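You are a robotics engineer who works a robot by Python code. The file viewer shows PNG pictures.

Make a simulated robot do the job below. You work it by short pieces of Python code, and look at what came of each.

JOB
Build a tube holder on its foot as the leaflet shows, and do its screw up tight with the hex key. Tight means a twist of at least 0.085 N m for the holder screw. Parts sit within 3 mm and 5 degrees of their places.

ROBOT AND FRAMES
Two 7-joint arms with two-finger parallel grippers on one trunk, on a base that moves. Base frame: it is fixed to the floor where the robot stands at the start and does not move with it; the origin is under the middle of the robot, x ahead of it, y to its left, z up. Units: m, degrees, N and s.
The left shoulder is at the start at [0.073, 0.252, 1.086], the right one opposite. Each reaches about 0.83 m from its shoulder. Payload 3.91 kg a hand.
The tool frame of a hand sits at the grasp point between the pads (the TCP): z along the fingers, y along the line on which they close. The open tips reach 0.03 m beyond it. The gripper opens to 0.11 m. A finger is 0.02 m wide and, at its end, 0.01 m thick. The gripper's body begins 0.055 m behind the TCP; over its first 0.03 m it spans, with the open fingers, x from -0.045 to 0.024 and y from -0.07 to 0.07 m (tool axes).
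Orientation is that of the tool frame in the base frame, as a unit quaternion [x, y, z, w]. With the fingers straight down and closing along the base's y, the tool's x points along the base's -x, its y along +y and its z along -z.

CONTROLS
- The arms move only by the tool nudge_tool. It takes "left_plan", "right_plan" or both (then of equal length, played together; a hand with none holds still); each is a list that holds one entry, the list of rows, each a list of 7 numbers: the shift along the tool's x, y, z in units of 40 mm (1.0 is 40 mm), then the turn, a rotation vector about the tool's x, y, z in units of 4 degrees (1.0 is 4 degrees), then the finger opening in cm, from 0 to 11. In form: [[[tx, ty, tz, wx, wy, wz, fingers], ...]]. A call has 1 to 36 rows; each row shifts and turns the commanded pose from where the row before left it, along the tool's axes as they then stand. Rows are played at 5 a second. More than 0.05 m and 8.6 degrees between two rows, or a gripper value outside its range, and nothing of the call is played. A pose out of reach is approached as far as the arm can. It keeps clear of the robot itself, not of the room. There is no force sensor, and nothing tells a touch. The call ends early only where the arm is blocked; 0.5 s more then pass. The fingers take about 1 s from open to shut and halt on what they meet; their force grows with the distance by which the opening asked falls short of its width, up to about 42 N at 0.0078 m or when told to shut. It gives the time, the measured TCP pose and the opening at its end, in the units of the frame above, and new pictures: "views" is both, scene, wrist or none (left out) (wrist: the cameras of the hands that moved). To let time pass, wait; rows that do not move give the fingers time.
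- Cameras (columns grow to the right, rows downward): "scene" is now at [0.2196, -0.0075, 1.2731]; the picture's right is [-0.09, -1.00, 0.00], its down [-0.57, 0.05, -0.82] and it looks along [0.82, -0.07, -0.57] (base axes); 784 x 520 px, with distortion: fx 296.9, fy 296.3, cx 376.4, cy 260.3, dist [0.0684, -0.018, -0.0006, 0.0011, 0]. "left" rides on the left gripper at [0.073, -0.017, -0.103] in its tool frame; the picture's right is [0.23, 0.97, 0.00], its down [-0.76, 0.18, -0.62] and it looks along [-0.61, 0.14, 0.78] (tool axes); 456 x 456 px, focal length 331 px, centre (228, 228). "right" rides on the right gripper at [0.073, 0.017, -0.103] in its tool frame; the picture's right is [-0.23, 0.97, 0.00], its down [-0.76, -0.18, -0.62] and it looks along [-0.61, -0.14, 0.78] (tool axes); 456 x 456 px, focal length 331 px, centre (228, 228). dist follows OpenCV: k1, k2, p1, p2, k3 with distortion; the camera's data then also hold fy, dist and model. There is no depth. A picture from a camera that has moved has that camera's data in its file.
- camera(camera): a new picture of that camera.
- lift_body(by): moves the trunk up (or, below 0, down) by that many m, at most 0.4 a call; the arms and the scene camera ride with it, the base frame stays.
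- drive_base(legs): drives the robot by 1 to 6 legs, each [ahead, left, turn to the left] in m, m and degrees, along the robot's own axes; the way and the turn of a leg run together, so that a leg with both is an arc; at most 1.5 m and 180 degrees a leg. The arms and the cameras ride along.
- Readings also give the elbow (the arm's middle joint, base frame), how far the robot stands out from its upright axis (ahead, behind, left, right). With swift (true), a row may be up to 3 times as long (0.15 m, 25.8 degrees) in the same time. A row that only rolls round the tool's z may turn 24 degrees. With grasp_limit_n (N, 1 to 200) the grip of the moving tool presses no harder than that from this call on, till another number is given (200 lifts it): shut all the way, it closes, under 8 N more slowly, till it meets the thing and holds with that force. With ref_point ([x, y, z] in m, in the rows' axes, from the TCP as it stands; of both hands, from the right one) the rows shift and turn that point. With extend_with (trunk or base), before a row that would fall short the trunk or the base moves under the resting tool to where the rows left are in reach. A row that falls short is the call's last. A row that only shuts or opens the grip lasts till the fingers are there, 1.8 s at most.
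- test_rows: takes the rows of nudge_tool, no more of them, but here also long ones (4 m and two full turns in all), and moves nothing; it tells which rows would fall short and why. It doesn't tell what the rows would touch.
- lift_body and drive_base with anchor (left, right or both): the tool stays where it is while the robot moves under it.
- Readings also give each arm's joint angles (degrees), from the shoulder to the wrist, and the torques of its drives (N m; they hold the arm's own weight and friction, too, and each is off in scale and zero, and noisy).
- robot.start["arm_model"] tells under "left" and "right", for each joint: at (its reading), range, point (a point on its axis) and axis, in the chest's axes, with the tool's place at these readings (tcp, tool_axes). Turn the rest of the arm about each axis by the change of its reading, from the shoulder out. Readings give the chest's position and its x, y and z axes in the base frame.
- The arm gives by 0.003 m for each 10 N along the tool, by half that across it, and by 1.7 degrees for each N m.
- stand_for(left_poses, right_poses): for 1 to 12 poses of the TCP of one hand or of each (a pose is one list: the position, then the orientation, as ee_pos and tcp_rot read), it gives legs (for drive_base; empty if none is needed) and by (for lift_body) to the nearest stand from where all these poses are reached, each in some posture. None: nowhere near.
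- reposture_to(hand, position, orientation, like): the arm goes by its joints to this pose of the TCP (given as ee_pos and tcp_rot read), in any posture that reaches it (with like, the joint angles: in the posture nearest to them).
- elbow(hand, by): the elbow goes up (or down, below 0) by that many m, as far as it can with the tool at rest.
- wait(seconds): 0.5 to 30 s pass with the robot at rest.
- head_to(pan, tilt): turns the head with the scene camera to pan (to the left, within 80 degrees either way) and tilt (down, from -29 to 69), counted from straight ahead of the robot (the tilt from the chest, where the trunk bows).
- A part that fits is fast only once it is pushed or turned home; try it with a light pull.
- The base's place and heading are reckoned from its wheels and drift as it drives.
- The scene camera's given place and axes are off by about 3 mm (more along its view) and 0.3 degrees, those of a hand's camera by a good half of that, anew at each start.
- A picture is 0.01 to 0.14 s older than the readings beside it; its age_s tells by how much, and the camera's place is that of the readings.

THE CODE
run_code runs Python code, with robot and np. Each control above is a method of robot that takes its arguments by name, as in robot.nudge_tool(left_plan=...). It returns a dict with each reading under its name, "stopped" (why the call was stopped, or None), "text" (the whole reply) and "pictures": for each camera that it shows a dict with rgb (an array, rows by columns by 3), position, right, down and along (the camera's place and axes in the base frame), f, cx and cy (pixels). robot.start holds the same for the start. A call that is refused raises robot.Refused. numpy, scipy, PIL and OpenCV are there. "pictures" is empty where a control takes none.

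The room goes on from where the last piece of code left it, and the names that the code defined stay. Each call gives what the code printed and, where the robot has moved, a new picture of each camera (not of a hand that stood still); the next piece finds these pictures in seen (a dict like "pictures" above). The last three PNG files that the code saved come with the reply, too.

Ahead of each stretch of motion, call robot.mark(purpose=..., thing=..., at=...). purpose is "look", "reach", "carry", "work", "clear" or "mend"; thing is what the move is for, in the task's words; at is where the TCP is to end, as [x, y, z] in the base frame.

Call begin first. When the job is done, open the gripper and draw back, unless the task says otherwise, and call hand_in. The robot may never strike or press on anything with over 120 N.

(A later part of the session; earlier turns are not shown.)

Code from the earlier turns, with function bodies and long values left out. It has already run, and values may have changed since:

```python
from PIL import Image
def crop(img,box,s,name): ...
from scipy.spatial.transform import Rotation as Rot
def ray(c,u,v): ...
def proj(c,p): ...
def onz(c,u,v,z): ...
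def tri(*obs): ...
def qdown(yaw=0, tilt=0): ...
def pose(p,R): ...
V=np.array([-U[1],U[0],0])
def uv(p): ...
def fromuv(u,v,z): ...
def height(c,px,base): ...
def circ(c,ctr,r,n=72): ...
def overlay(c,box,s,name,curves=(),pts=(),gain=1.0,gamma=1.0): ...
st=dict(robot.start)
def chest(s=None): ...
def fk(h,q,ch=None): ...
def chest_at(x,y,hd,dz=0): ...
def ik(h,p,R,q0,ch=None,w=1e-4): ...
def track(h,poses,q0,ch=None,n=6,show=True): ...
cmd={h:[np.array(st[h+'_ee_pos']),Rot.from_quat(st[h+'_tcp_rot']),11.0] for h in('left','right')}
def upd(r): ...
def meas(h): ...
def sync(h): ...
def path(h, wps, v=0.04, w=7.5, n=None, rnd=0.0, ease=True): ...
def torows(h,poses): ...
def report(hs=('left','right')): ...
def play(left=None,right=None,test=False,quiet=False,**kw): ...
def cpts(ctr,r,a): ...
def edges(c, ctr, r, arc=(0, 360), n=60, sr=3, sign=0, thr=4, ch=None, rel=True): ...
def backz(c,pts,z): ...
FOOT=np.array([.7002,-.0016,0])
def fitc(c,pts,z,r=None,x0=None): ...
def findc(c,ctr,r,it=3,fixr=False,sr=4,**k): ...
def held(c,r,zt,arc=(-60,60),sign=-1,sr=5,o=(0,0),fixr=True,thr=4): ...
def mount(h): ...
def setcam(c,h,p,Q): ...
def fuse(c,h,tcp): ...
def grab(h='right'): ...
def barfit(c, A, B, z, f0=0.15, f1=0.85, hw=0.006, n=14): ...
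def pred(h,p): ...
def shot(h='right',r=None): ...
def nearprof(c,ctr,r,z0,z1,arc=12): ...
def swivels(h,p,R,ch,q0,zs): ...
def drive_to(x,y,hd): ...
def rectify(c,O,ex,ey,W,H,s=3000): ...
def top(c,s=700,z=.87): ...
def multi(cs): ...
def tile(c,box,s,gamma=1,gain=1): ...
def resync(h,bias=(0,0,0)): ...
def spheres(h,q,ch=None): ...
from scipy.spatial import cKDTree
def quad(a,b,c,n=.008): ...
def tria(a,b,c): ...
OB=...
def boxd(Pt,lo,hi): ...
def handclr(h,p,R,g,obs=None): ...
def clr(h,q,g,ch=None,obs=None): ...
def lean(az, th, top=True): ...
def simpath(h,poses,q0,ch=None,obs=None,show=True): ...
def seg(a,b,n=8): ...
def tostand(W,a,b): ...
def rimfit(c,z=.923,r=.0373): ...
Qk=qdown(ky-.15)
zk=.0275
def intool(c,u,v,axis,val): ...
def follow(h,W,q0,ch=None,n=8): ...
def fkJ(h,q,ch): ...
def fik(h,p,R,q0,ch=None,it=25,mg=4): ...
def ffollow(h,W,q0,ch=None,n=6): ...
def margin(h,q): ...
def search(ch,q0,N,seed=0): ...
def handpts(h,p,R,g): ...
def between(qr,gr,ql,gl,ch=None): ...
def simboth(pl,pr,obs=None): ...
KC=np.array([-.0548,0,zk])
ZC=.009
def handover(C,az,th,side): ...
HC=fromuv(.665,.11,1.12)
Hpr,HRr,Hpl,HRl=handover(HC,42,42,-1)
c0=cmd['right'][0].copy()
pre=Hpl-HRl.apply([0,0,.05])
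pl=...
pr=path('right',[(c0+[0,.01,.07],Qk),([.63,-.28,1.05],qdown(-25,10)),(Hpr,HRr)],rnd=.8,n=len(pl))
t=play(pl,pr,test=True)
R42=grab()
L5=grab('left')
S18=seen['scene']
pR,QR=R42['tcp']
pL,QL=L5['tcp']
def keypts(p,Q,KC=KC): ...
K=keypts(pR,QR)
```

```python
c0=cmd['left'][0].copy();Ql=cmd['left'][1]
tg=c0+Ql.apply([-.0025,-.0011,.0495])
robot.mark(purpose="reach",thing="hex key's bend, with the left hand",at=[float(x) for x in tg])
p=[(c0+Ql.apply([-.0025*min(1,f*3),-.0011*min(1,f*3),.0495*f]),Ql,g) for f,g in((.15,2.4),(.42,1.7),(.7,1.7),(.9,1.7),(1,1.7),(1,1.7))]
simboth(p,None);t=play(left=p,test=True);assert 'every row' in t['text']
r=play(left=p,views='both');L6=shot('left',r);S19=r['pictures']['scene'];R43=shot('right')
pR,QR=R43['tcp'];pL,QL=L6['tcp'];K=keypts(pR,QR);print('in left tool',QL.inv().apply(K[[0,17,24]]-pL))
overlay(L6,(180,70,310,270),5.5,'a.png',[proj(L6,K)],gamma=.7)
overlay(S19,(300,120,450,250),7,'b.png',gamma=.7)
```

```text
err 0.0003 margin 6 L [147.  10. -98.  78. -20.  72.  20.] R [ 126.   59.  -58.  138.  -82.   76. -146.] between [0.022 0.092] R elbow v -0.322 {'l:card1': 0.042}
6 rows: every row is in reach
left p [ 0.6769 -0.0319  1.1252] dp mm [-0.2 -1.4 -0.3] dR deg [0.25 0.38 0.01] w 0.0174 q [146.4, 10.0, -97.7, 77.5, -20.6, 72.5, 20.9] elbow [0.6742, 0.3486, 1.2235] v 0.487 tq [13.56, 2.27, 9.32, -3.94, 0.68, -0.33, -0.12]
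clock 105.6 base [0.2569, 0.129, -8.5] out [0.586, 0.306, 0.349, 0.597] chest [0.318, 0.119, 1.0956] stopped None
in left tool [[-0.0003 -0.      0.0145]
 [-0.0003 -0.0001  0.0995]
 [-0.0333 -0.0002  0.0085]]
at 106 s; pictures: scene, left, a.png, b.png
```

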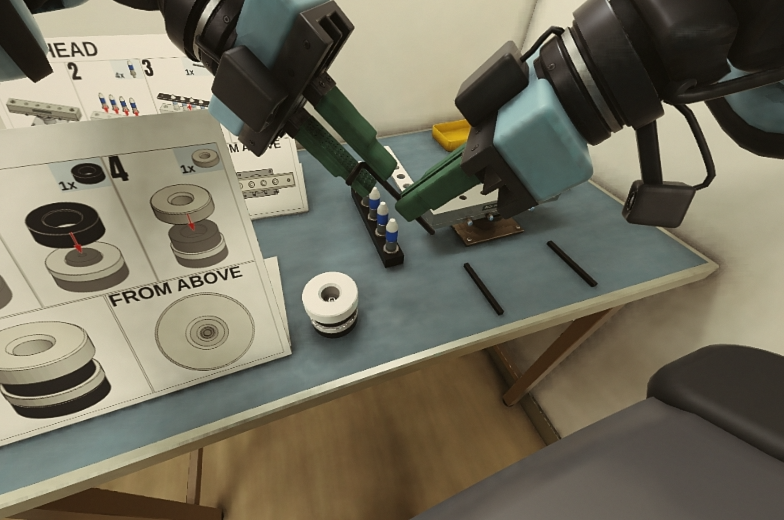

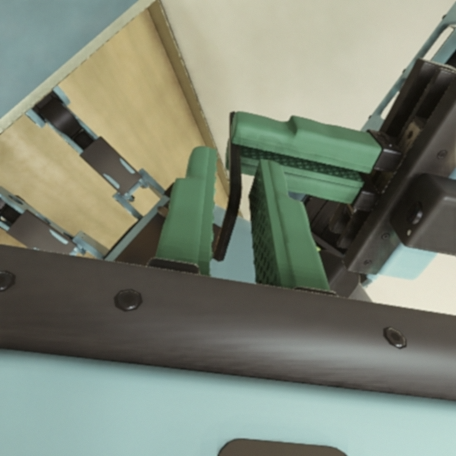

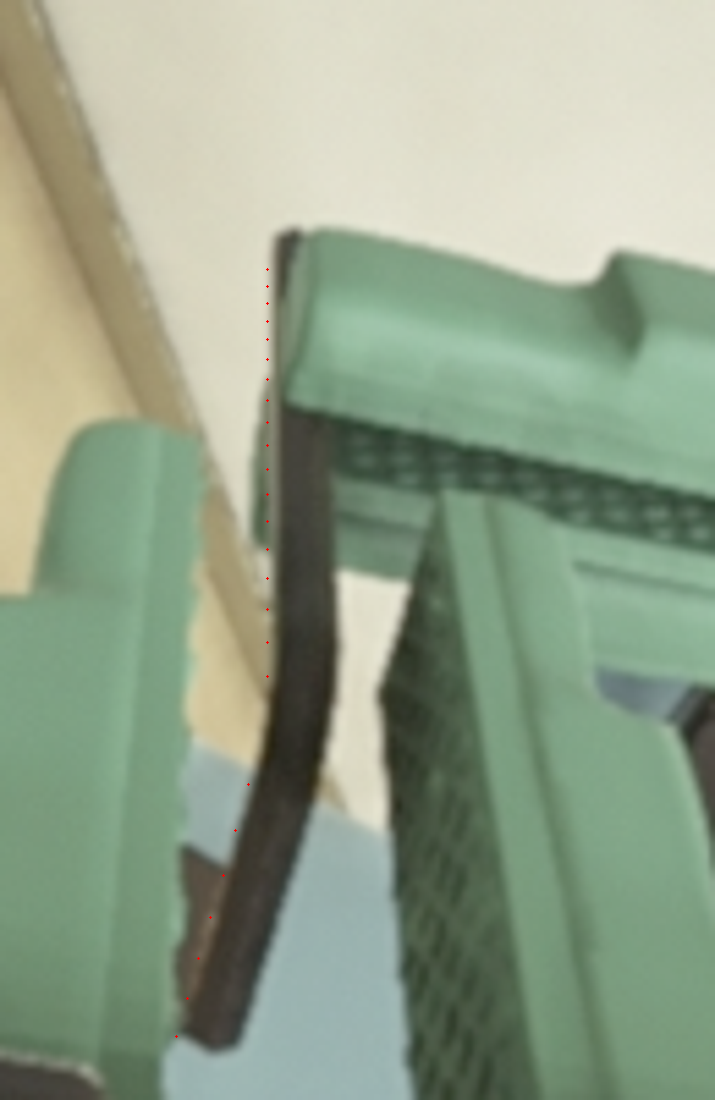

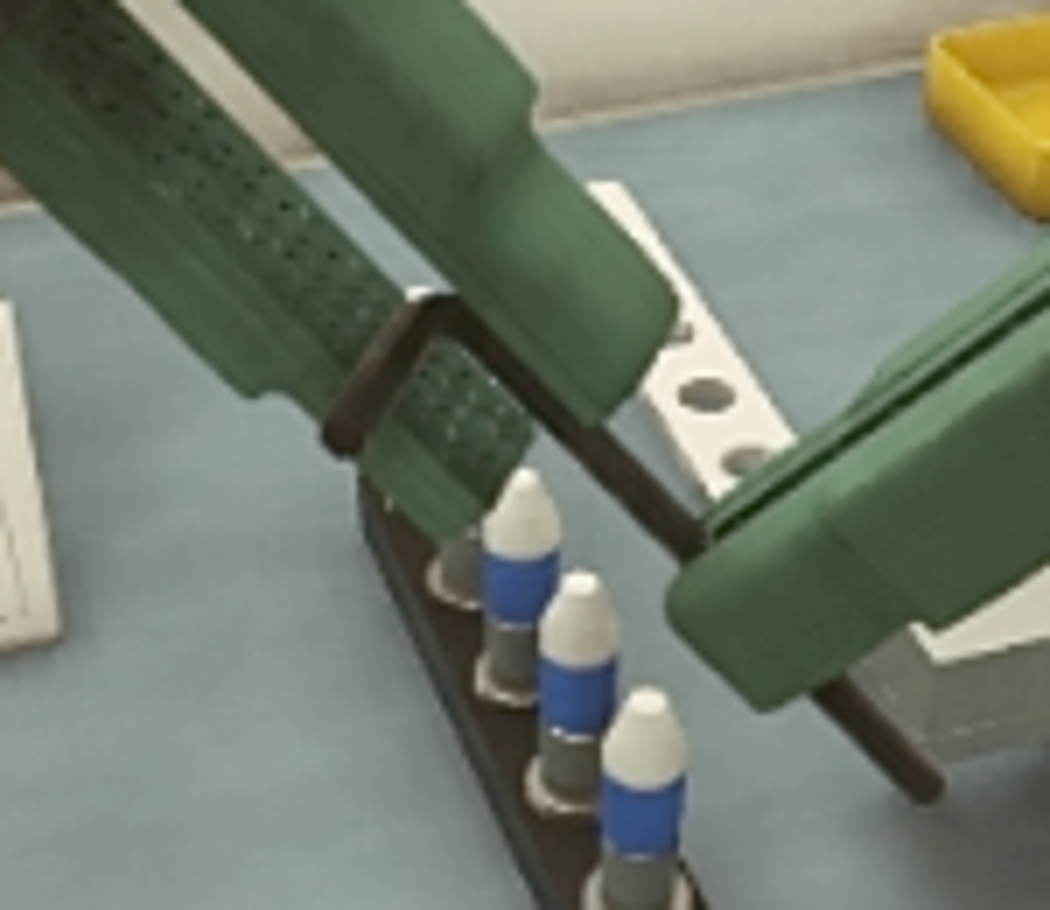

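```python
c0=cmd['left'][0]+Ql.apply([0,.0007,0])
r=play(left=[(c0,Ql,1.3),(c0,Ql,0.0)],views='both');L7=shot('left',r);S20=r['pictures']['scene']
report(['right'])
overlay(L7,(180,70,310,270),5.5,'a.png',gamma=.7)
overlay(S20,(300,120,450,250),7,'b.png',gamma=.7)
```

```text
left p [ 0.6768 -0.0321  1.1254] dp mm [ 0.  -1.3 -0.7] dR deg [0.16 0.42 0.03] w 0.004 q [146.4, 10.0, -97.7, 77.5, -20.5, 72.5, 20.9] elbow [0.6742, 0.3486, 1.2235] v 0.487 tq [13.1, 2.97, 9.03, -3.95, 0.58, -0.3, -0.13]
clock 106.6 base [0.2569, 0.129, -8.5] out [0.586, 0.306, 0.349, 0.597] chest [0.318, 0.1189, 1.0956] stopped None
right p [ 0.6278 -0.0742  1.1035] dp mm [-1.2  3.  -0.3] dR deg [ 0.04  0.26 -0.17] w 0.0047 q [126.4, 59.0, -58.1, 137.9, -82.5, 76.2, -146.0] elbow [0.4504, -0.4298, 1.1193] v -0.321 tq [14.29, -1.08, 5.9, -2.42, -0.18, -0.78, -0.13]
clock 106.6 base [0.2569, 0.129, -8.5] out [0.586, 0.306, 0.349, 0.597] chest [0.318, 0.1189, 1.0956] stopped None
at 107 s; pictures: scene, left, a.png, b.png
```

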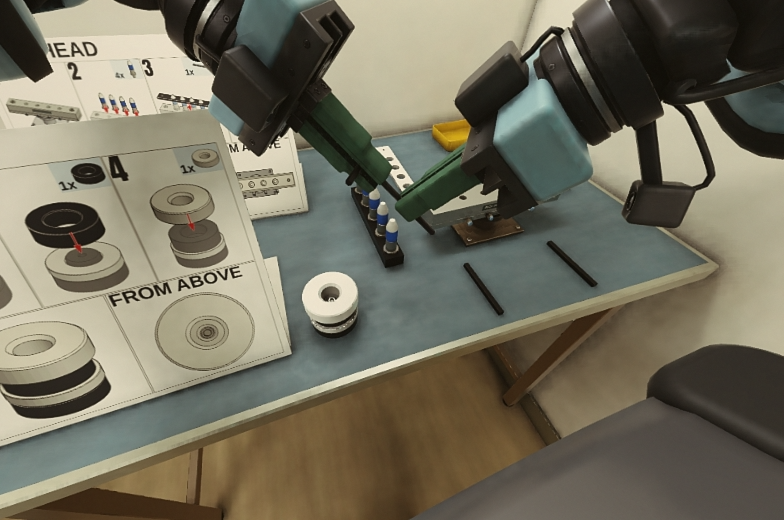

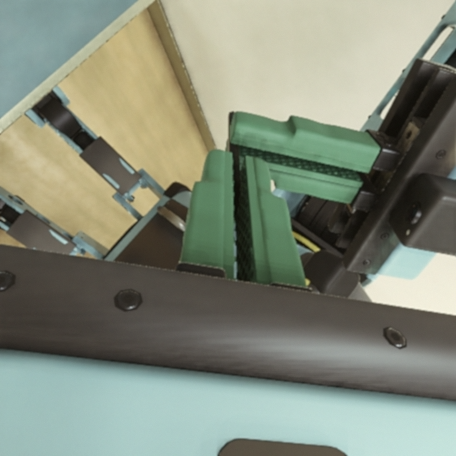

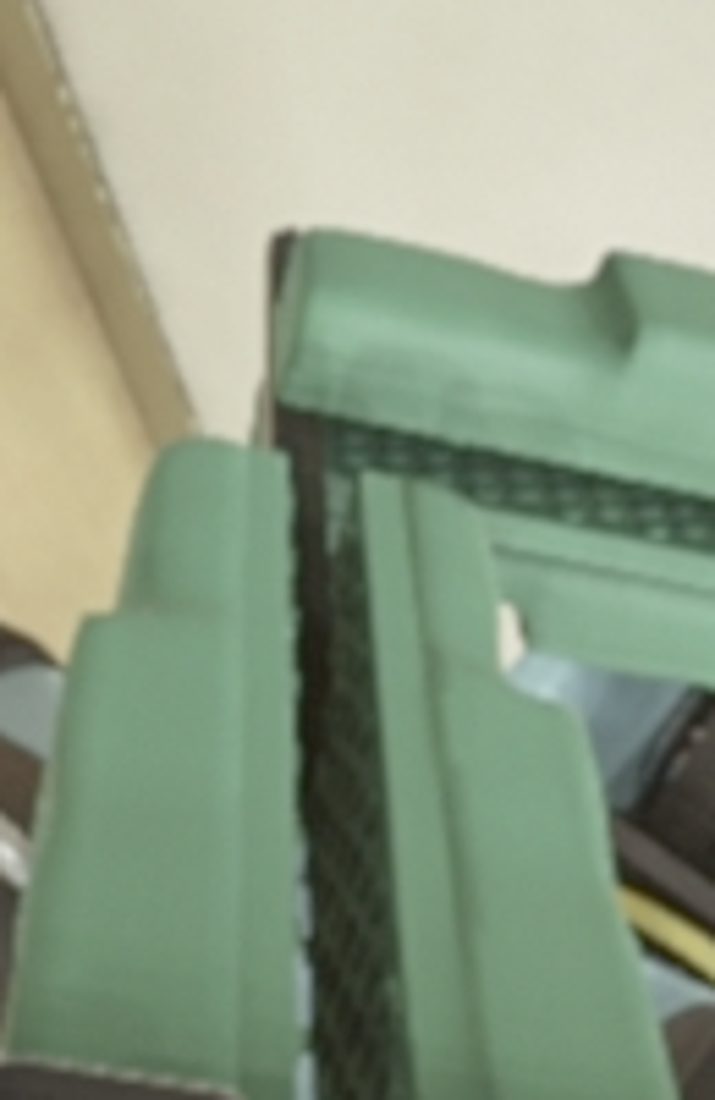

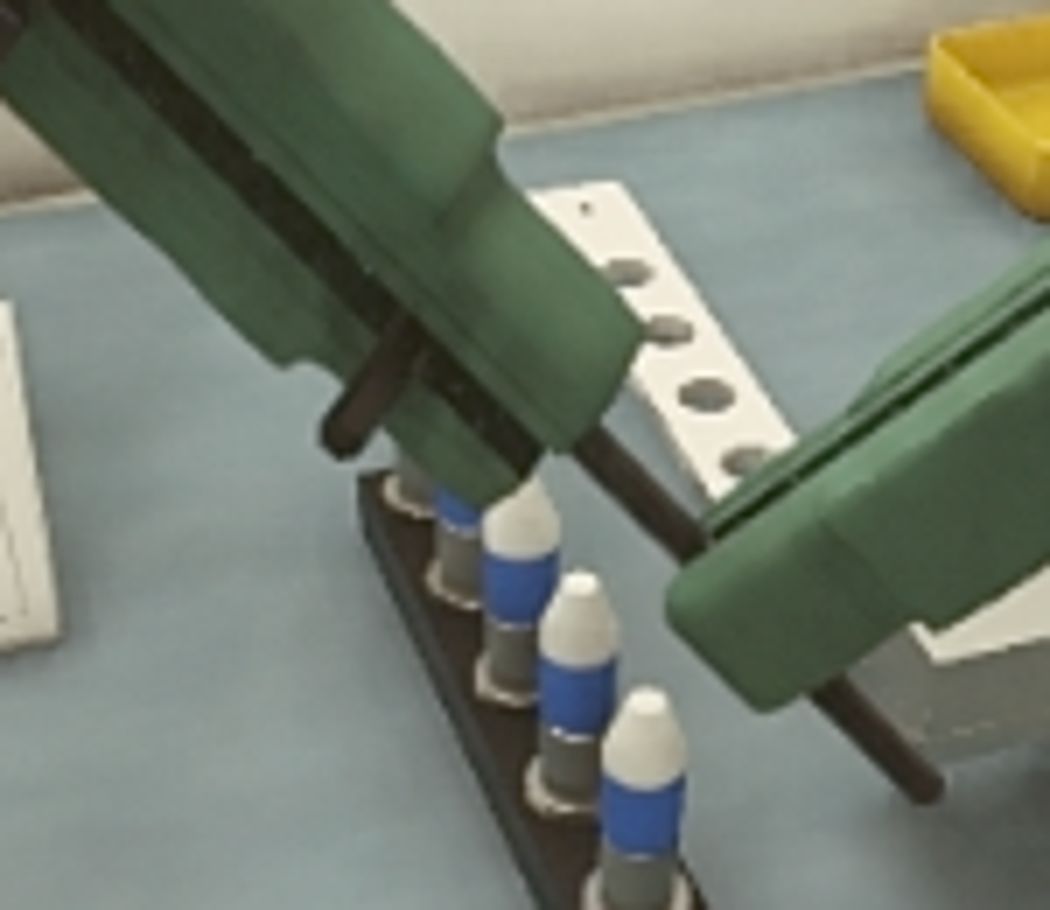

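```python
HO=dict(right=[cmd['right'][0].copy(),cmd['right'][1]],left=[cmd['left'][0].copy(),cmd['left'][1]],rmeas=R43['tcp'],lmeas=L7['tcp'])
OFFH=np.array([-.004,0,.0245])
F2=fromuv(.668,.127,0);print(uv(FOOT),F2,np.linalg.norm(F2[:2]-[.7002,-.0016]))
OB2={k:v for k,v in OB.items() if k!='stack'};OB2['table']=quad((.578,-.47,.861),(.578,.65,.861),(.78,-.47,.861),n=.01)[0]
OB2['rails']=np.vstack([quad((.61,v,.873),(.72,v,.873),(.61,v+.008,.873))[0] for v in(-.095,-.262)])
OB2['strip']=quad((.753,.012,.876),(.80,.012,.876),(.753,.048,.876))[0]
for az in(55,65,75):
  for th in(55,60,63):
    Rh=lean(az,th);o=[]
    for F_ in(FOOT,F2):
        q,e=fik('right',F_+[0,0,.8705]-Rh.apply(OFFH),Rh,np.array([120,50,-90,120,-90,40,0.]));c_=clr('right',q,8,None,OB2)
        o.append(('%.4f'%e,{k:round(float(min(x)),3) for k,x in c_.items() if min(x)<.03 and k!='table'},round(float(boxd(Rh.inv().apply(OB2['table']-fk('right',q)[0]),[-.045,-.066,-.10],[.024,.066,-.055])),3)))
    dm=9;cm=9;ql=np.array([136,2,-89,88,-75,92,160.])
    for yaw in range(250,-70,-20):
        ql,e=fik('left',F2+[0,0,1.0],qdown(yaw),ql);dm=min(dm,min(between(q,6.7,ql,.4)));cm=min(cm,min(clr('left',ql,.4,None,{'c':OB['card1']})['c']))
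    print(az,th,np.round(q),o,'between %.3f card %.3f'%(dm,cm),np.round(ql))
```

```text
[0.6848 0.1569 0.    ] [ 0.6796 -0.0217  0.    ] 0.028746778453148082
55 55 [ 107.   61.  -94.  136. -126.   31.   25.] [('0.0000', {}, 0.022), ('0.0000', {}, 0.022)] between 0.007 card 0.029 [ 125.   -2.  -77.   87.  -86.  103. -132.]
55 60 [ 101.   63.  -91.  136. -131.   26.   25.] [('0.0000', {}, 0.014), ('0.0003', {}, 0.014)] between 0.020 card 0.029 [ 125.   -2.  -77.   87.  -86.  103. -132.]
55 63 [  97.   64.  -88.  135. -133.   23.   25.] [('0.0000', {}, 0.009), ('0.0000', {}, 0.009)] between 0.027 card 0.029 [ 125.   -2.  -77.   87.  -86.  103. -132.]
65 55 [109.  61. -95. 130. -99.  27.  -6.] [('0.0000', {'strip': 0.025}, 0.022), ('0.0000', {}, 0.022)] between 0.007 card 0.029 [ 125.   -2.  -77.   87.  -86.  103. -132.]
65 60 [107.  63. -95. 130. -96.  21. -12.] [('0.0000', {'strip': 0.024}, 0.014), ('0.0000', {}, 0.014)] between 0.018 card 0.029 [ 125.   -2.  -77.   87.  -86.  103. -132.]
65 63 [105.  63. -95. 130. -92.  18. -17.] [('0.0001', {'strip': 0.024}, 0.009), ('0.0002', {}, 0.009)] between 0.026 card 0.029 [ 125.   -2.  -77.   87.  -86.  103. -132.]
75 55 [107.  60. -91. 124. -76.  33. -34.] [('0.0000', {'strip': 0.017}, 0.022), ('0.0000', {'strip': 0.024}, 0.022)] between 0.007 card 0.029 [ 125.   -2.  -77.   87.  -86.  103. -132.]
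75 60 [102.  61. -88. 124. -69.  30. -43.] [('0.0000', {'pick': 0.027, 'strip': 0.01}, 0.014), ('0.0000', {'strip': 0.023}, 0.014)] between 0.018 card 0.029 [ 125.   -2.  -77.   87.  -86.  103. -132.]
75 63 [ 99.  61. -86. 123. -64.  28. -49.] [('0.0000', {'pick': 0.024, 'strip': 0.007}, 0.009), ('0.0000', {'strip': 0.023}, 0.009)] between 0.026 card 0.029 [ 125.   -2.  -77.   87.  -86.  103. -132.]
at 107 s; pictures: none, as the robot has not moved
```

```python
AZH=68;Rh=lean(AZH,60);dh=np.array([np.cos(np.radians(AZH)),np.sin(np.radians(AZH)),0])
GH=FOOT+[0,0,.8712]-Rh.apply(OFFH)
c0=cmd['right'][0].copy();Q=cmd['right'][1];cmd['right'][2]=2.2
mid=qdown(56,52)*Rot.from_euler('z',90,degrees=True)
pr=path('right',[(c0+Q.apply([0,0,-.035]),Q,2.2),(fromuv(.655,.035,1.03),mid,4),(GH-.055*dh+[0,0,.035],Rh,9.2)],rnd=.8,w=8.2)
cmd['right'][2]=0.0
cl=cmd['left'][0].copy();Ql=cmd['left'][1]
pl=path('left',[(fromuv(.665,.15,1.14),qdown(165)),(fromuv(.665,.15,1.125),qdown(250))],rnd=.8,n=len(pr)-4,w=8.2)
pl=[(cl,Ql,0.0)]*4+pl
print(len(pl),len(pr));simboth(pl,pr,{**OB2,'stack':OB['stack']});t=play(pl,pr,test=True)
# key tip against the right hand
ql=np.array(st['left_joint angles']);d=[]
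for a,b in zip(pl,pr):
    Kp=a[0]+a[1].apply([[0,0,z] for z in np.linspace(.03,.1,8)]);d.append(cKDTree(handpts('right',b[0],b[1],b[2])).query(Kp)[0].min())
print(np.round(d,3))
```

```text
23 23
err 0.0003 margin 2 L [ 168.   -1. -109.   80.  -40.   85.  148.] R [ 97.  66. -76. 128. -78.  33. -29.] between [0.024 0.111] R elbow v -0.368 {'l:card1': 0.047, 'r:pick': 0.036, 'r:table': 0.036, 'r:strip': 0.044, 'r:stack': 0.009}
23 rows: every row is in reach
[0.013 0.024 0.02  0.012 0.009 0.012 0.015 0.023 0.032 0.044 0.057 0.063
 0.061 0.06  0.062 0.067 0.075 0.084 0.093 0.096 0.096 0.095 0.095]
at 107 s; pictures: scene
```

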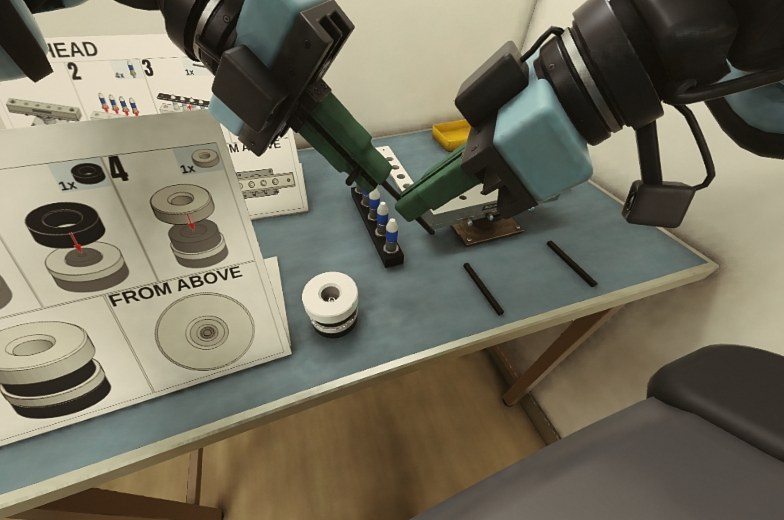

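```python
cmd['right'][2]=2.2
pr=path('right',[(c0+Q.apply([0,0,-.03])+[0,-.02,-.01],Q,2.2),(fromuv(.66,-.01,1.02),mid,5),(GH-.07*dh+[0,0,.035],Rh,9.2)],rnd=.6,w=8.2)
cmd['right'][2]=0.0
pl=path('left',[(fromuv(.665,.15,1.145),qdown(165)),(fromuv(.665,.15,1.125),qdown(250))],rnd=.8,n=len(pr)-2,w=8.2)
pl=[(cl,Ql,0.0)]*2+pl
simboth(pl,pr,{**OB2,'stack':OB['stack']});d=[]
for a,b in zip(pl,pr):
    Kp=a[0]+a[1].apply([[0,0,z] for z in np.linspace(.03,.1,8)]);d.append(cKDTree(handpts('right',b[0],b[1],b[2])).query(Kp)[0].min())
print(np.round(d,3));t=play(pl,pr,test=True)
if 'every row' in t['text'] and min(d[1:])>.015:
    robot.mark(purpose="clear",thing="hex key, now in the left hand",at=[float(x) for x in pr[1][0]])
    r=play(right=[(c0,Q,2.2)],views='both');R44=shot('right',r);S21=r['pictures']['scene'];L8=shot('left')
    if st['right_gripper_width']>.018 and st['left_gripper_width']>.003:
        robot.mark(purpose="reach",thing="foot, to hold it while the screw is turned",at=[float(x) for x in GH])
        r=play(pl,pr)
```

```text
err 0.0003 margin 2 L [ 168.   -1. -109.   80.  -40.   85.  148.] R [ 98.  69. -78. 129. -73.  32. -34.] between [0.031 0.114] R elbow v -0.384 {'l:card1': 0.047, 'r:pick': 0.031, 'r:table': 0.036, 'r:strip': 0.038, 'r:stack': 0.022}
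[0.011 0.025 0.025 0.028 0.035 0.043 0.055 0.068 0.083 0.097 0.106 0.105
 0.101 0.097 0.095 0.096 0.099 0.105 0.11  0.116 0.113 0.11  0.109]
23 rows: every row is in reach
right p [ 0.6295 -0.0762  1.1048] dp mm [0.5 1.  1. ] dR deg [ 0.04  0.26 -0.17] w 0.0226 q [126.6, 58.9, -58.0, 137.8, -82.4, 76.3, -146.1] elbow [0.4504, -0.4298, 1.1193] v -0.321 tq [14.89, -1.4, 6.0, -1.97, -0.23, -0.72, -0.03]
clock 107.2 base [0.2569, 0.129, -8.5] out [0.587, 0.306, 0.349, 0.596] chest [0.318, 0.1189, 1.0956] stopped None
left p [0.6819 0.0024 1.126 ] dp mm [0.2 1.  1. ] dR deg [0.09 0.07 0.05] w 0.004 q [161.1, 0.7, -100.4, 79.6, -48.6, 89.5, 153.2] elbow [0.6227, 0.3048, 1.2959] v 0.433 tq [11.39, 5.6, 7.33, -4.99, -0.11, -0.06, -0.11]
right p [ 0.6683 -0.0779  0.9211] dp mm [-0.8  1.  -0.8] dR deg [-0.04  0.34  0.07] w 0.0914 q [96.9, 68.8, -76.7, 128.6, -73.5, 33.0, -33.4] elbow [0.391, -0.4502, 1.0334] v -0.354 tq [14.82, 3.12, 8.29, 2.88, 0.5, -0.83, -0.15]
clock 112.6 base [0.2569, 0.129, -8.5] out [0.494, 0.306, 0.31, 0.621] chest [0.319, 0.1207, 1.0961] stopped None
at 113 s; pictures: scene, right, left
```

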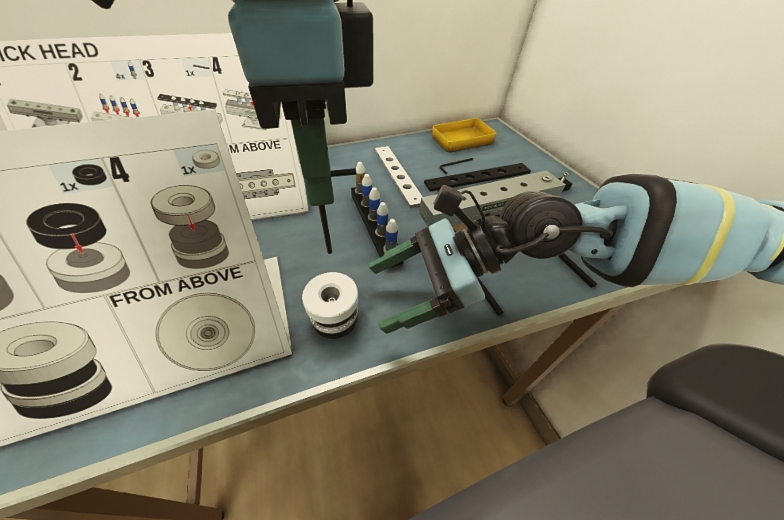

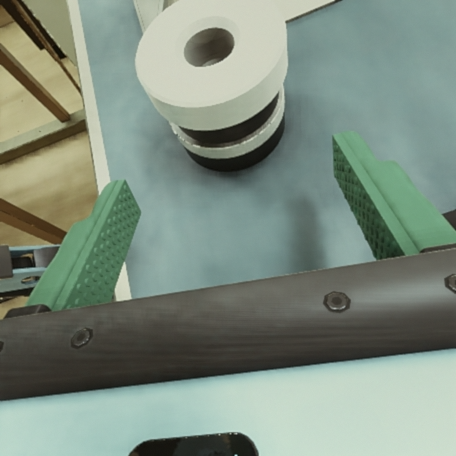

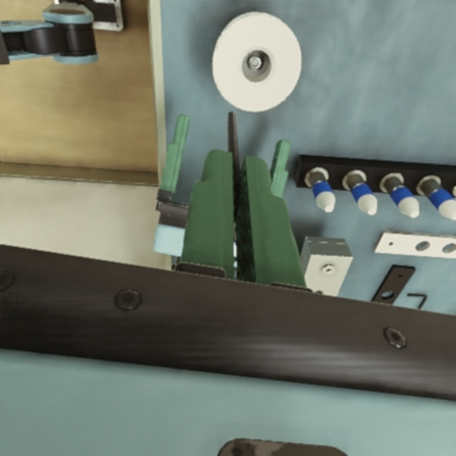

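```python
R45=grab();L9=grab('left');S22=seen['scene']
fb,_,res,e=findc(R45,FOOT+[0,0,.861],.0345,arc=(115,245),sign=1,sr=5,fixr=True);print('foot',fb,res)
for z in(.859,.861,.863):print(fitc(R45,e,z,None,fb)[:2])
bb,br_,res,e=findc(R45,FOOT+[0,0,.9228],.0125,arc=(-90,90),sign=1,sr=5);print('bore',bb,br_,res)
print('r.0348',nearprof(R45,FOOT,.0348,.85,.93));print('r.0316',nearprof(R45,FOOT,.0316,.85,.93));print('r.0375',nearprof(R45,FOOT,.0375,.85,.94))
overlay(R45,(120,0,310,185),6,'a.png',[circ(R45,FOOT+[0,0,z],r_) for z,r_ in((.861,.0345),(.9228,.0125))],gamma=.7)
overlay(L9,(200,0,310,170),6.5,'b.png',gamma=.9)
```

```text
foot [0.7019 0.0046 0.861 ] 0.14604796217539476
(array([0.7021, 0.0053, 0.859 ]), np.float64(0.034183160431824684))
(array([0.7017, 0.0038, 0.861 ]), np.float64(0.03379683851573421))
(array([0.7013, 0.0022, 0.863 ]), np.float64(0.03341051715730379))
bore [0.7016 0.0021 0.9228] 0.01247324443771177 0.04648695714645507
r.0348 [(0.8558, -1.1), (0.8588, -0.7), (0.8622, -3.0), (0.8754, -1.0), (0.8774, 13.6), (0.8796, -1.0), (0.8816, 0.4), (0.8848, -0.5), (0.8866, 5.4), (0.8882, -13.8), (0.89, 0.9), (0.8916, -6.7), (0.8934, 0.8), (0.902, -2.0), (0.9036, 21.1), (0.9052, -1.9), (0.9194, -0.5), (0.9206, 9.3), (0.9218, -0.5), (0.9238, 0.4)]
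r.0316 [(0.8504, -1.1), (0.857, -3.0), (0.8706, -1.1), (0.8726, 13.3), (0.8748, -1.0), (0.8802, -0.5), (0.882, 5.0), (0.8838, -13.3), (0.8856, 0.9), (0.8872, -6.5), (0.889, 0.8), (0.898, -2.0), (0.8996, 20.5), (0.9012, -1.7), (0.916, -0.4), (0.9172, 9.0), (0.9184, -0.5), (0.9204, 0.4)]
r.0375 [(0.8526, -0.5), (0.8604, -1.2), (0.8634, -0.7), (0.8666, -3.1), (0.8794, -1.1), (0.8814, 13.7), (0.8836, -1.0), (0.8888, -0.5), (0.8904, 5.4), (0.892, -13.8), (0.8938, 0.8), (0.8954, -6.8), (0.8972, 0.9), (0.9054, -2.3), (0.907, 21.8), (0.9086, -1.7), (0.9224, -0.4), (0.9236, 9.4), (0.9248, -0.7), (0.9266, 0.5)]
at 113 s; pictures: a.png, b.png
```

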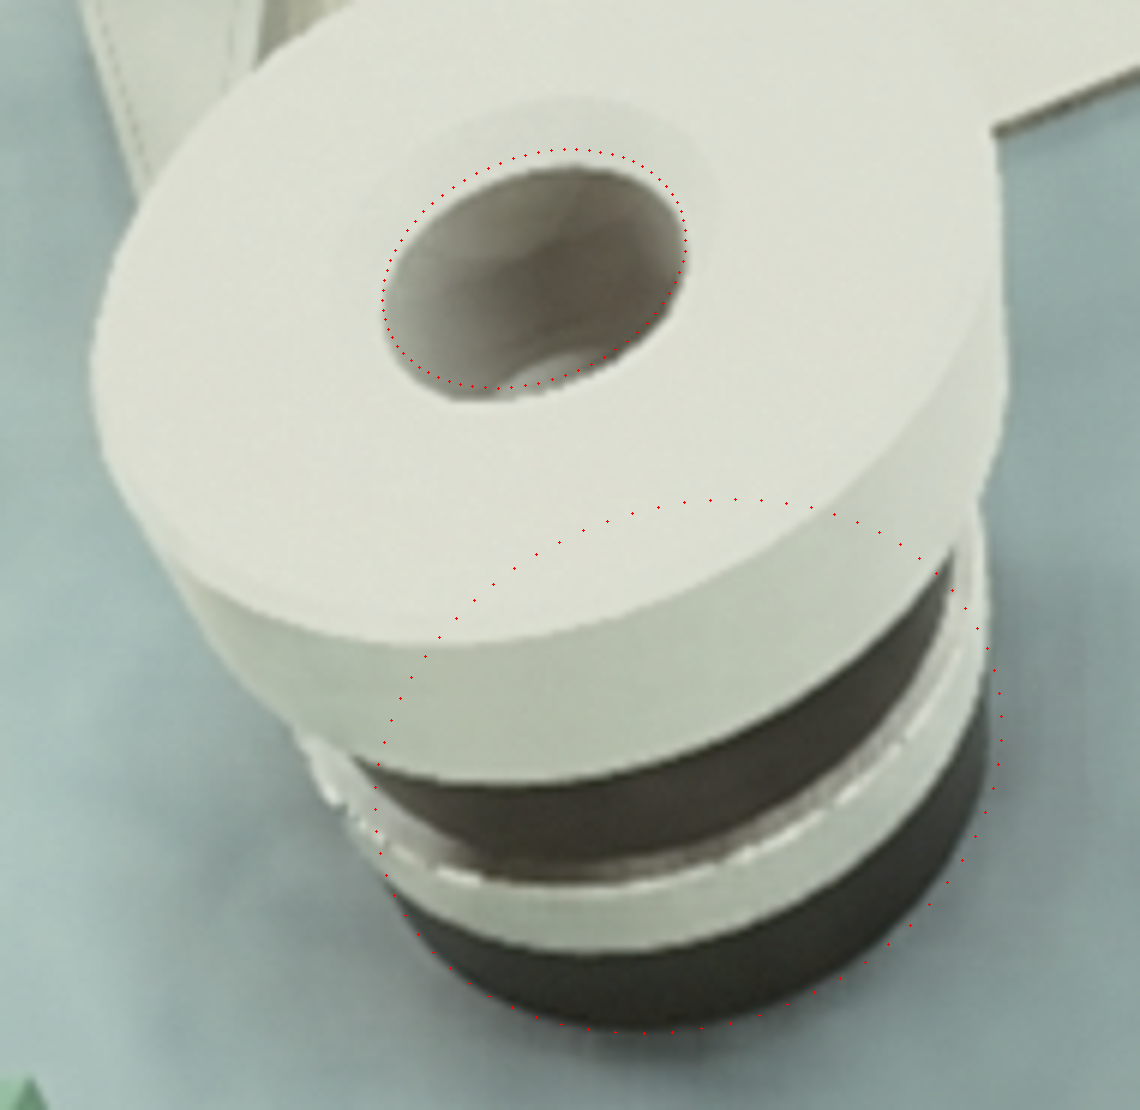

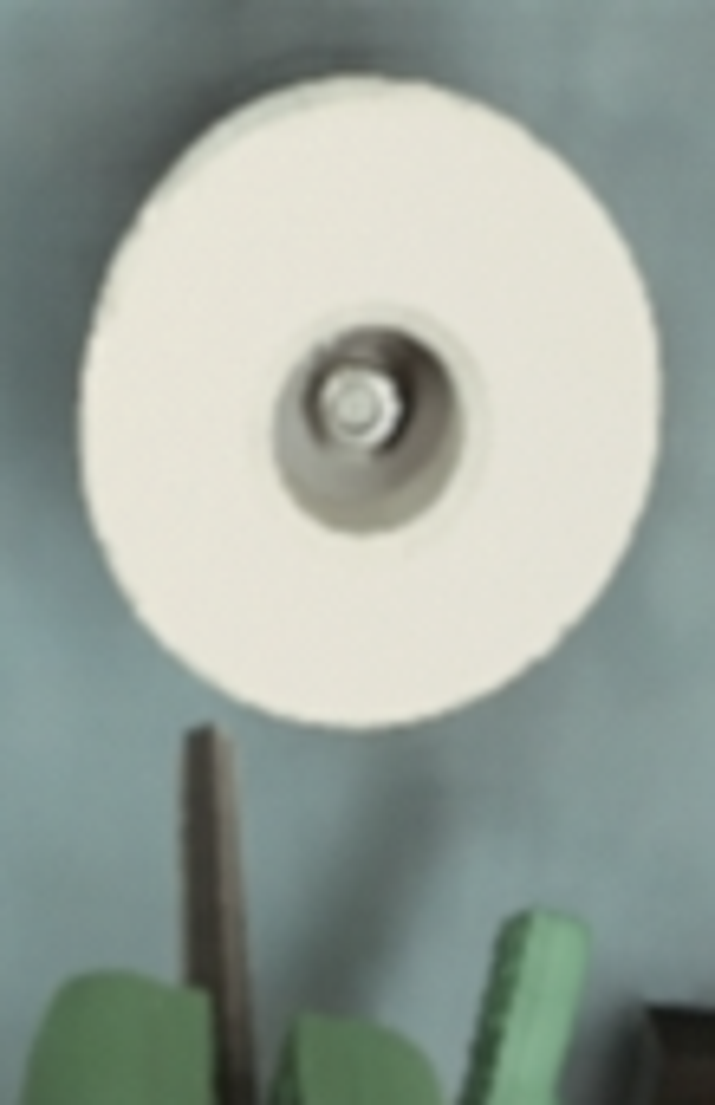

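```python
FOOT[:2]=[.7018,.0033]
GH=FOOT+[0,0,.8708]-Rh.apply(OFFH)+[.0006,-.0008,.0005]
p=path('right',[(GH-.015*dh+[0,0,.003],Rh,8.8),(GH,Rh,8.6)],v=.022,rnd=.3)
p+=[(GH,Rh,8.6)]
simboth(None,p,OB2);t=play(right=p,test=True);assert 'every row' in t['text']
robot.mark(purpose="reach",thing="foot, to hold it while the screw is turned",at=[float(x) for x in GH])
r=play(right=p,views='wrist');R46=shot('right',r);p_,Q_=R46['tcp']
bb,br_,res,e=findc(R46,FOOT+[0,0,.9228],.0125,arc=(-90,90),sign=1,sr=7);print('bore',bb,br_,res,'aim',p_+Q_.apply(OFFH))
```

```text
err 0.0003 margin 9 L [ 161.    1. -100.   80.  -49.   90.  153.] R [ 97.  56. -82. 124. -92.  29. -18.] between [0.081 0.136] R elbow v -0.349 {'r:card1': 0.048, 'r:pick': 0.041, 'r:table': 0.001, 'r:strip': 0.019}
7 rows: every row is in reach
right p [ 0.6944 -0.0139  0.8865] dp mm [-0.8  1.4 -0.5] dR deg [-0.15  0.01  0.35] w 0.0865 q [99.0, 55.9, -84.5, 124.3, -91.9, 27.8, -17.7] elbow [0.4574, -0.4174, 1.0102] v -0.308 tq [17.0, 2.21, 9.08, 3.52, 0.34, -0.93, -0.16]
clock 114.3 base [0.2569, 0.129, -8.5] out [0.508, 0.306, 0.31, 0.577] chest [0.3181, 0.121, 1.097] stopped None
bore [0.7019 0.0018 0.9228] 0.0124176119096803 0.004756540523412345 aim [0.7016 0.0031 0.8705]
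at 114 s; pictures: scene, right
```

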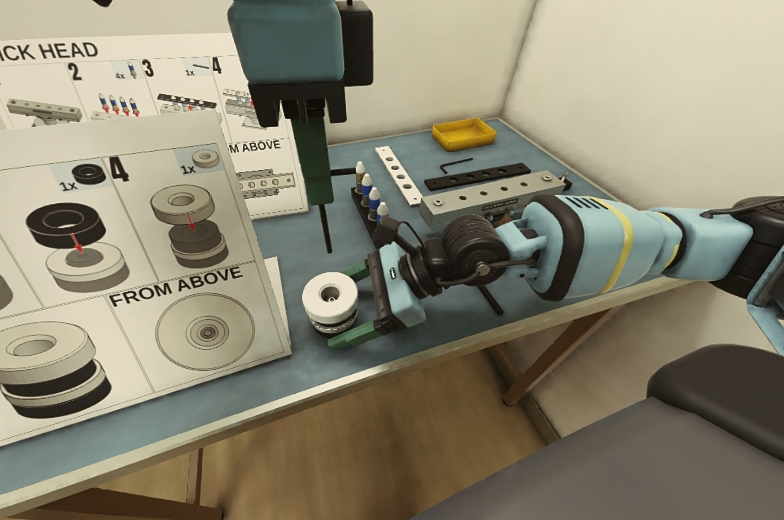

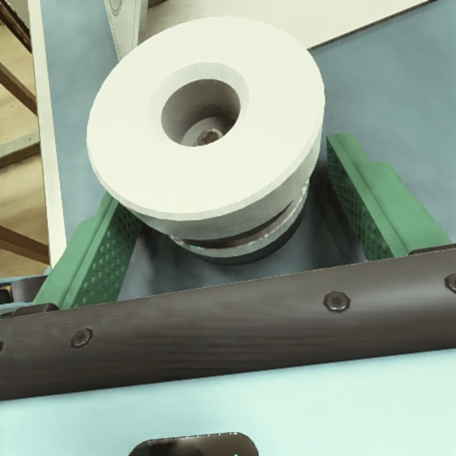

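```python
r=play(right=[(GH,Rh,0.0)],views='wrist');R47=shot('right',r);print(st['right_gripper_width'])
assert .062<st['right_gripper_width']<.071
dF=F2-FOOT;dF[2]=0
pr=path('right',[(GH+dF,Rh,0.0)],n=6);pl=path('left',[(F2+[0,0,1.05],qdown(250))],n=6)
simboth(pl,pr,OB2);t=play(pl,pr,test=True);assert 'every row' in t['text']
robot.mark(purpose="carry",thing="foot slid clear of the leaflet; hex key over the screw",at=[float(F2[0]),float(F2[1]),1.05])
r=play(pl+[pl[-1]],pr+[pr[-1]])
```

```text
right p [ 0.6944 -0.014   0.8867] dp mm [-0.8  1.3 -0.3] dR deg [-0.15  0.01  0.35] w 0.0678 q [99.0, 55.9, -84.5, 124.3, -91.9, 27.8, -17.8] elbow [0.4574, -0.4174, 1.0102] v -0.308 tq [16.59, 1.73, 8.05, 3.38, 0.3, -1.02, -0.18]
clock 115.4 base [0.2569, 0.129, -8.5] out [0.499, 0.306, 0.31, 0.577] chest [0.3181, 0.121, 1.097] stopped None
0.0678
err 0.0002 margin 9 L [ 156.   -3. -104.   83.  -53.   81.  157.] R [ 97.  63. -84. 128. -86.  27. -24.] between [0.037 0.093] R elbow v -0.331 {'r:pick': 0.049, 'r:table': 0.001, 'r:strip': 0.02}
6 rows: every row is in reach
left p [ 0.6791 -0.0216  1.0483] dp mm [-0.5  0.1 -1.7] dR deg [0.09 0.07 0.05] w 0.004 q [155.6, -2.6, -104.2, 83.3, -52.9, 81.0, 156.8] elbow [0.6375, 0.2827, 1.2667] v 0.415 tq [11.84, 5.6, 8.01, -4.82, -0.13, 0.08, -0.14]
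right p [ 0.6736 -0.0402  0.8874] dp mm [0.6 0.1 0.4] dR deg [-0.24  0.14  0.32] w 0.0678 q [97.3, 62.2, -83.5, 128.0, -87.3, 27.6, -23.4] elbow [0.4237, -0.4331, 1.0183] v -0.330 tq [16.21, 1.87, 8.53, 3.81, 0.31, -1.3, -0.1]
clock 117.2 base [0.2568, 0.129, -8.5] out [0.494, 0.306, 0.309, 0.598] chest [0.3182, 0.121, 1.097] stopped None
at 117 s; pictures: scene, right, left
```

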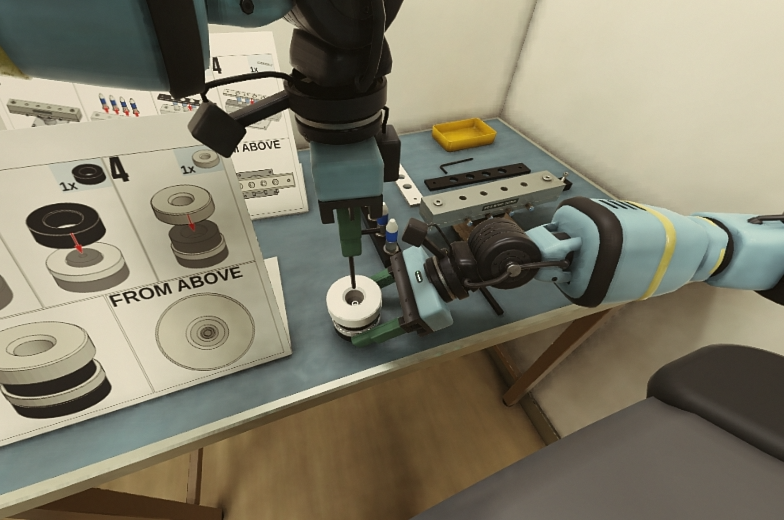

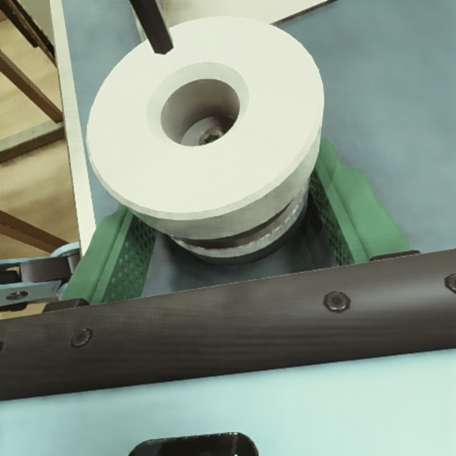

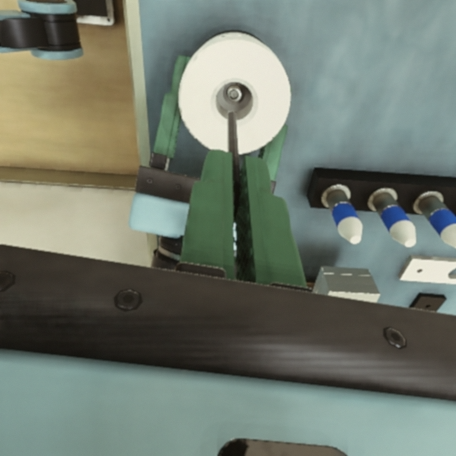

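```python
R48=grab();L10=grab('left');S23=seen['scene']
overlay(R48,(120,0,260,160),7,'a.png',gamma=.65)
overlay(L10,(205,70,265,150),13,'b.png',gamma=.8)
print(R48['position'],L10['position'])
```

```text
[ 0.6697 -0.0952  1.0016] [0.6887 0.0525 1.1512]
at 117 s; pictures: a.png, b.png
```

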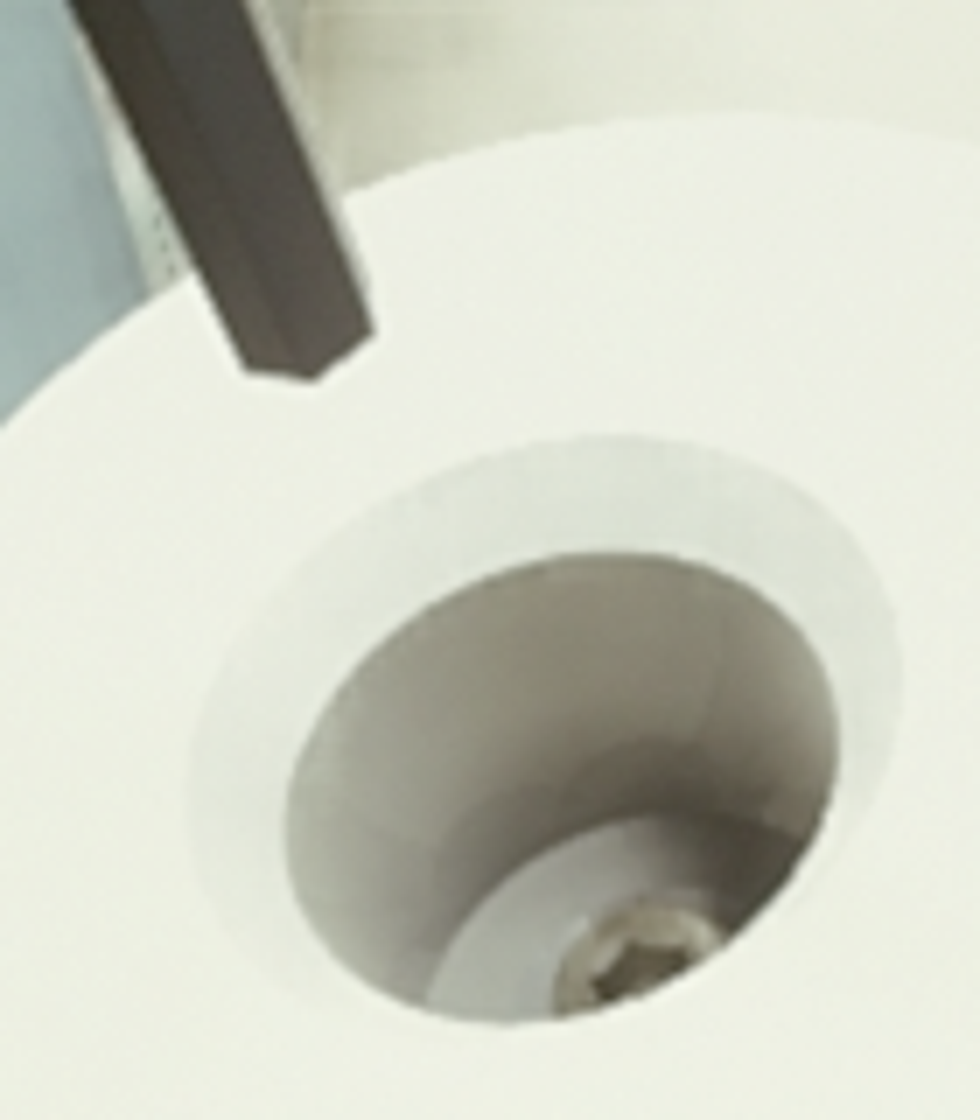

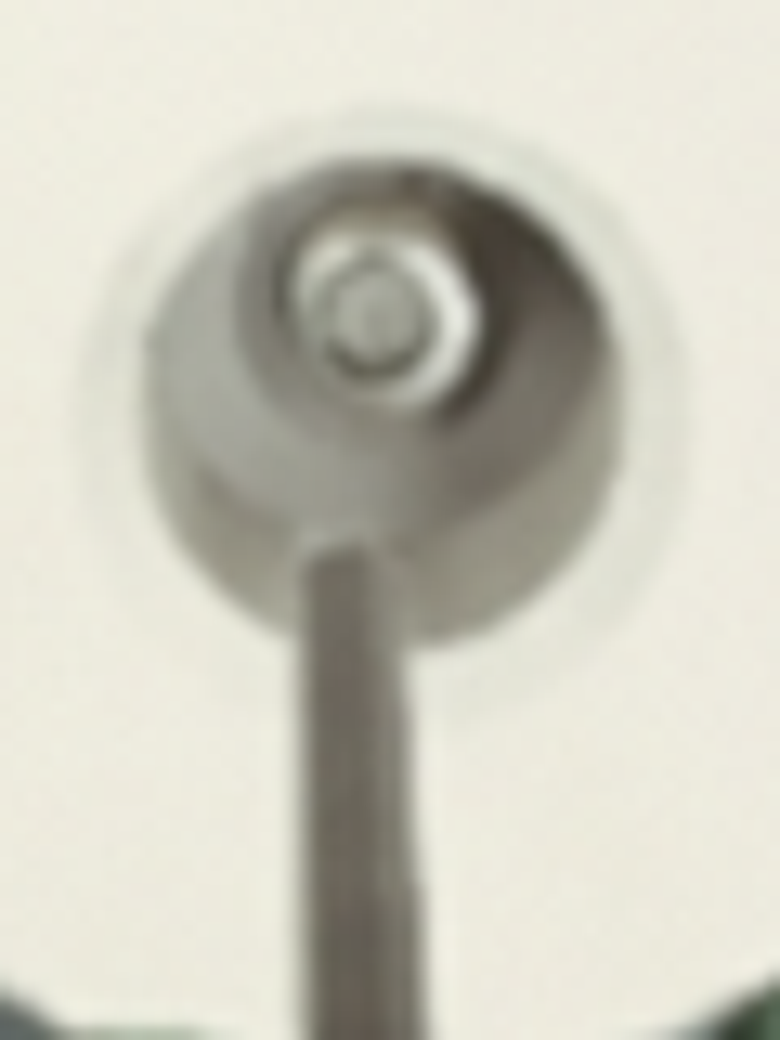

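```python
import inspect
a=tile(R48,(140,20,240,160),6,gamma=.7); b=tile(L10,(185,55,285,195),6,gamma=.7)
Image.fromarray(np.hstack([a,b])).save('t1.png')
tip,e1=tri((R48,163,48.5),(L10,231,111.5)); so,e2=tri((R48,211.5,138.5),(L10,233.4,93.9))
print(tip,e1,so,e2,(so-tip)*1e3)
print(L10['tcp'],R48['tcp'])
Image.fromarray(np.hstack([np.array(R48['rgb']),np.array(L10['rgb'])])).resize((1824,912),Image.BICUBIC).save('t2.png')
```

```text
[ 0.6803 -0.0189  0.9437] [0.001308513026521524, 0.001308513026521505] [ 0.6825 -0.02    0.9045] [0.0009307810933442274, 0.0009307810933442309] [  2.1939  -1.153  -39.1771]
(array([ 0.6798, -0.0214,  1.048 ]), Rotation.from_matrix(array([[ 0.3423,  0.9396, -0.0014],
                            [ 0.9396, -0.3423,  0.0014],
                            [ 0.0009, -0.0018, -1.    ]]))) (array([ 0.6734, -0.04  ,  0.8869]), Rotation.from_matrix(array([[ 0.1864,  0.9288,  0.3204],
                            [ 0.4685, -0.3706,  0.8019],
                            [ 0.8636,  0.0006, -0.5043]])))
at 117 s; pictures: t1.png, t2.png
```

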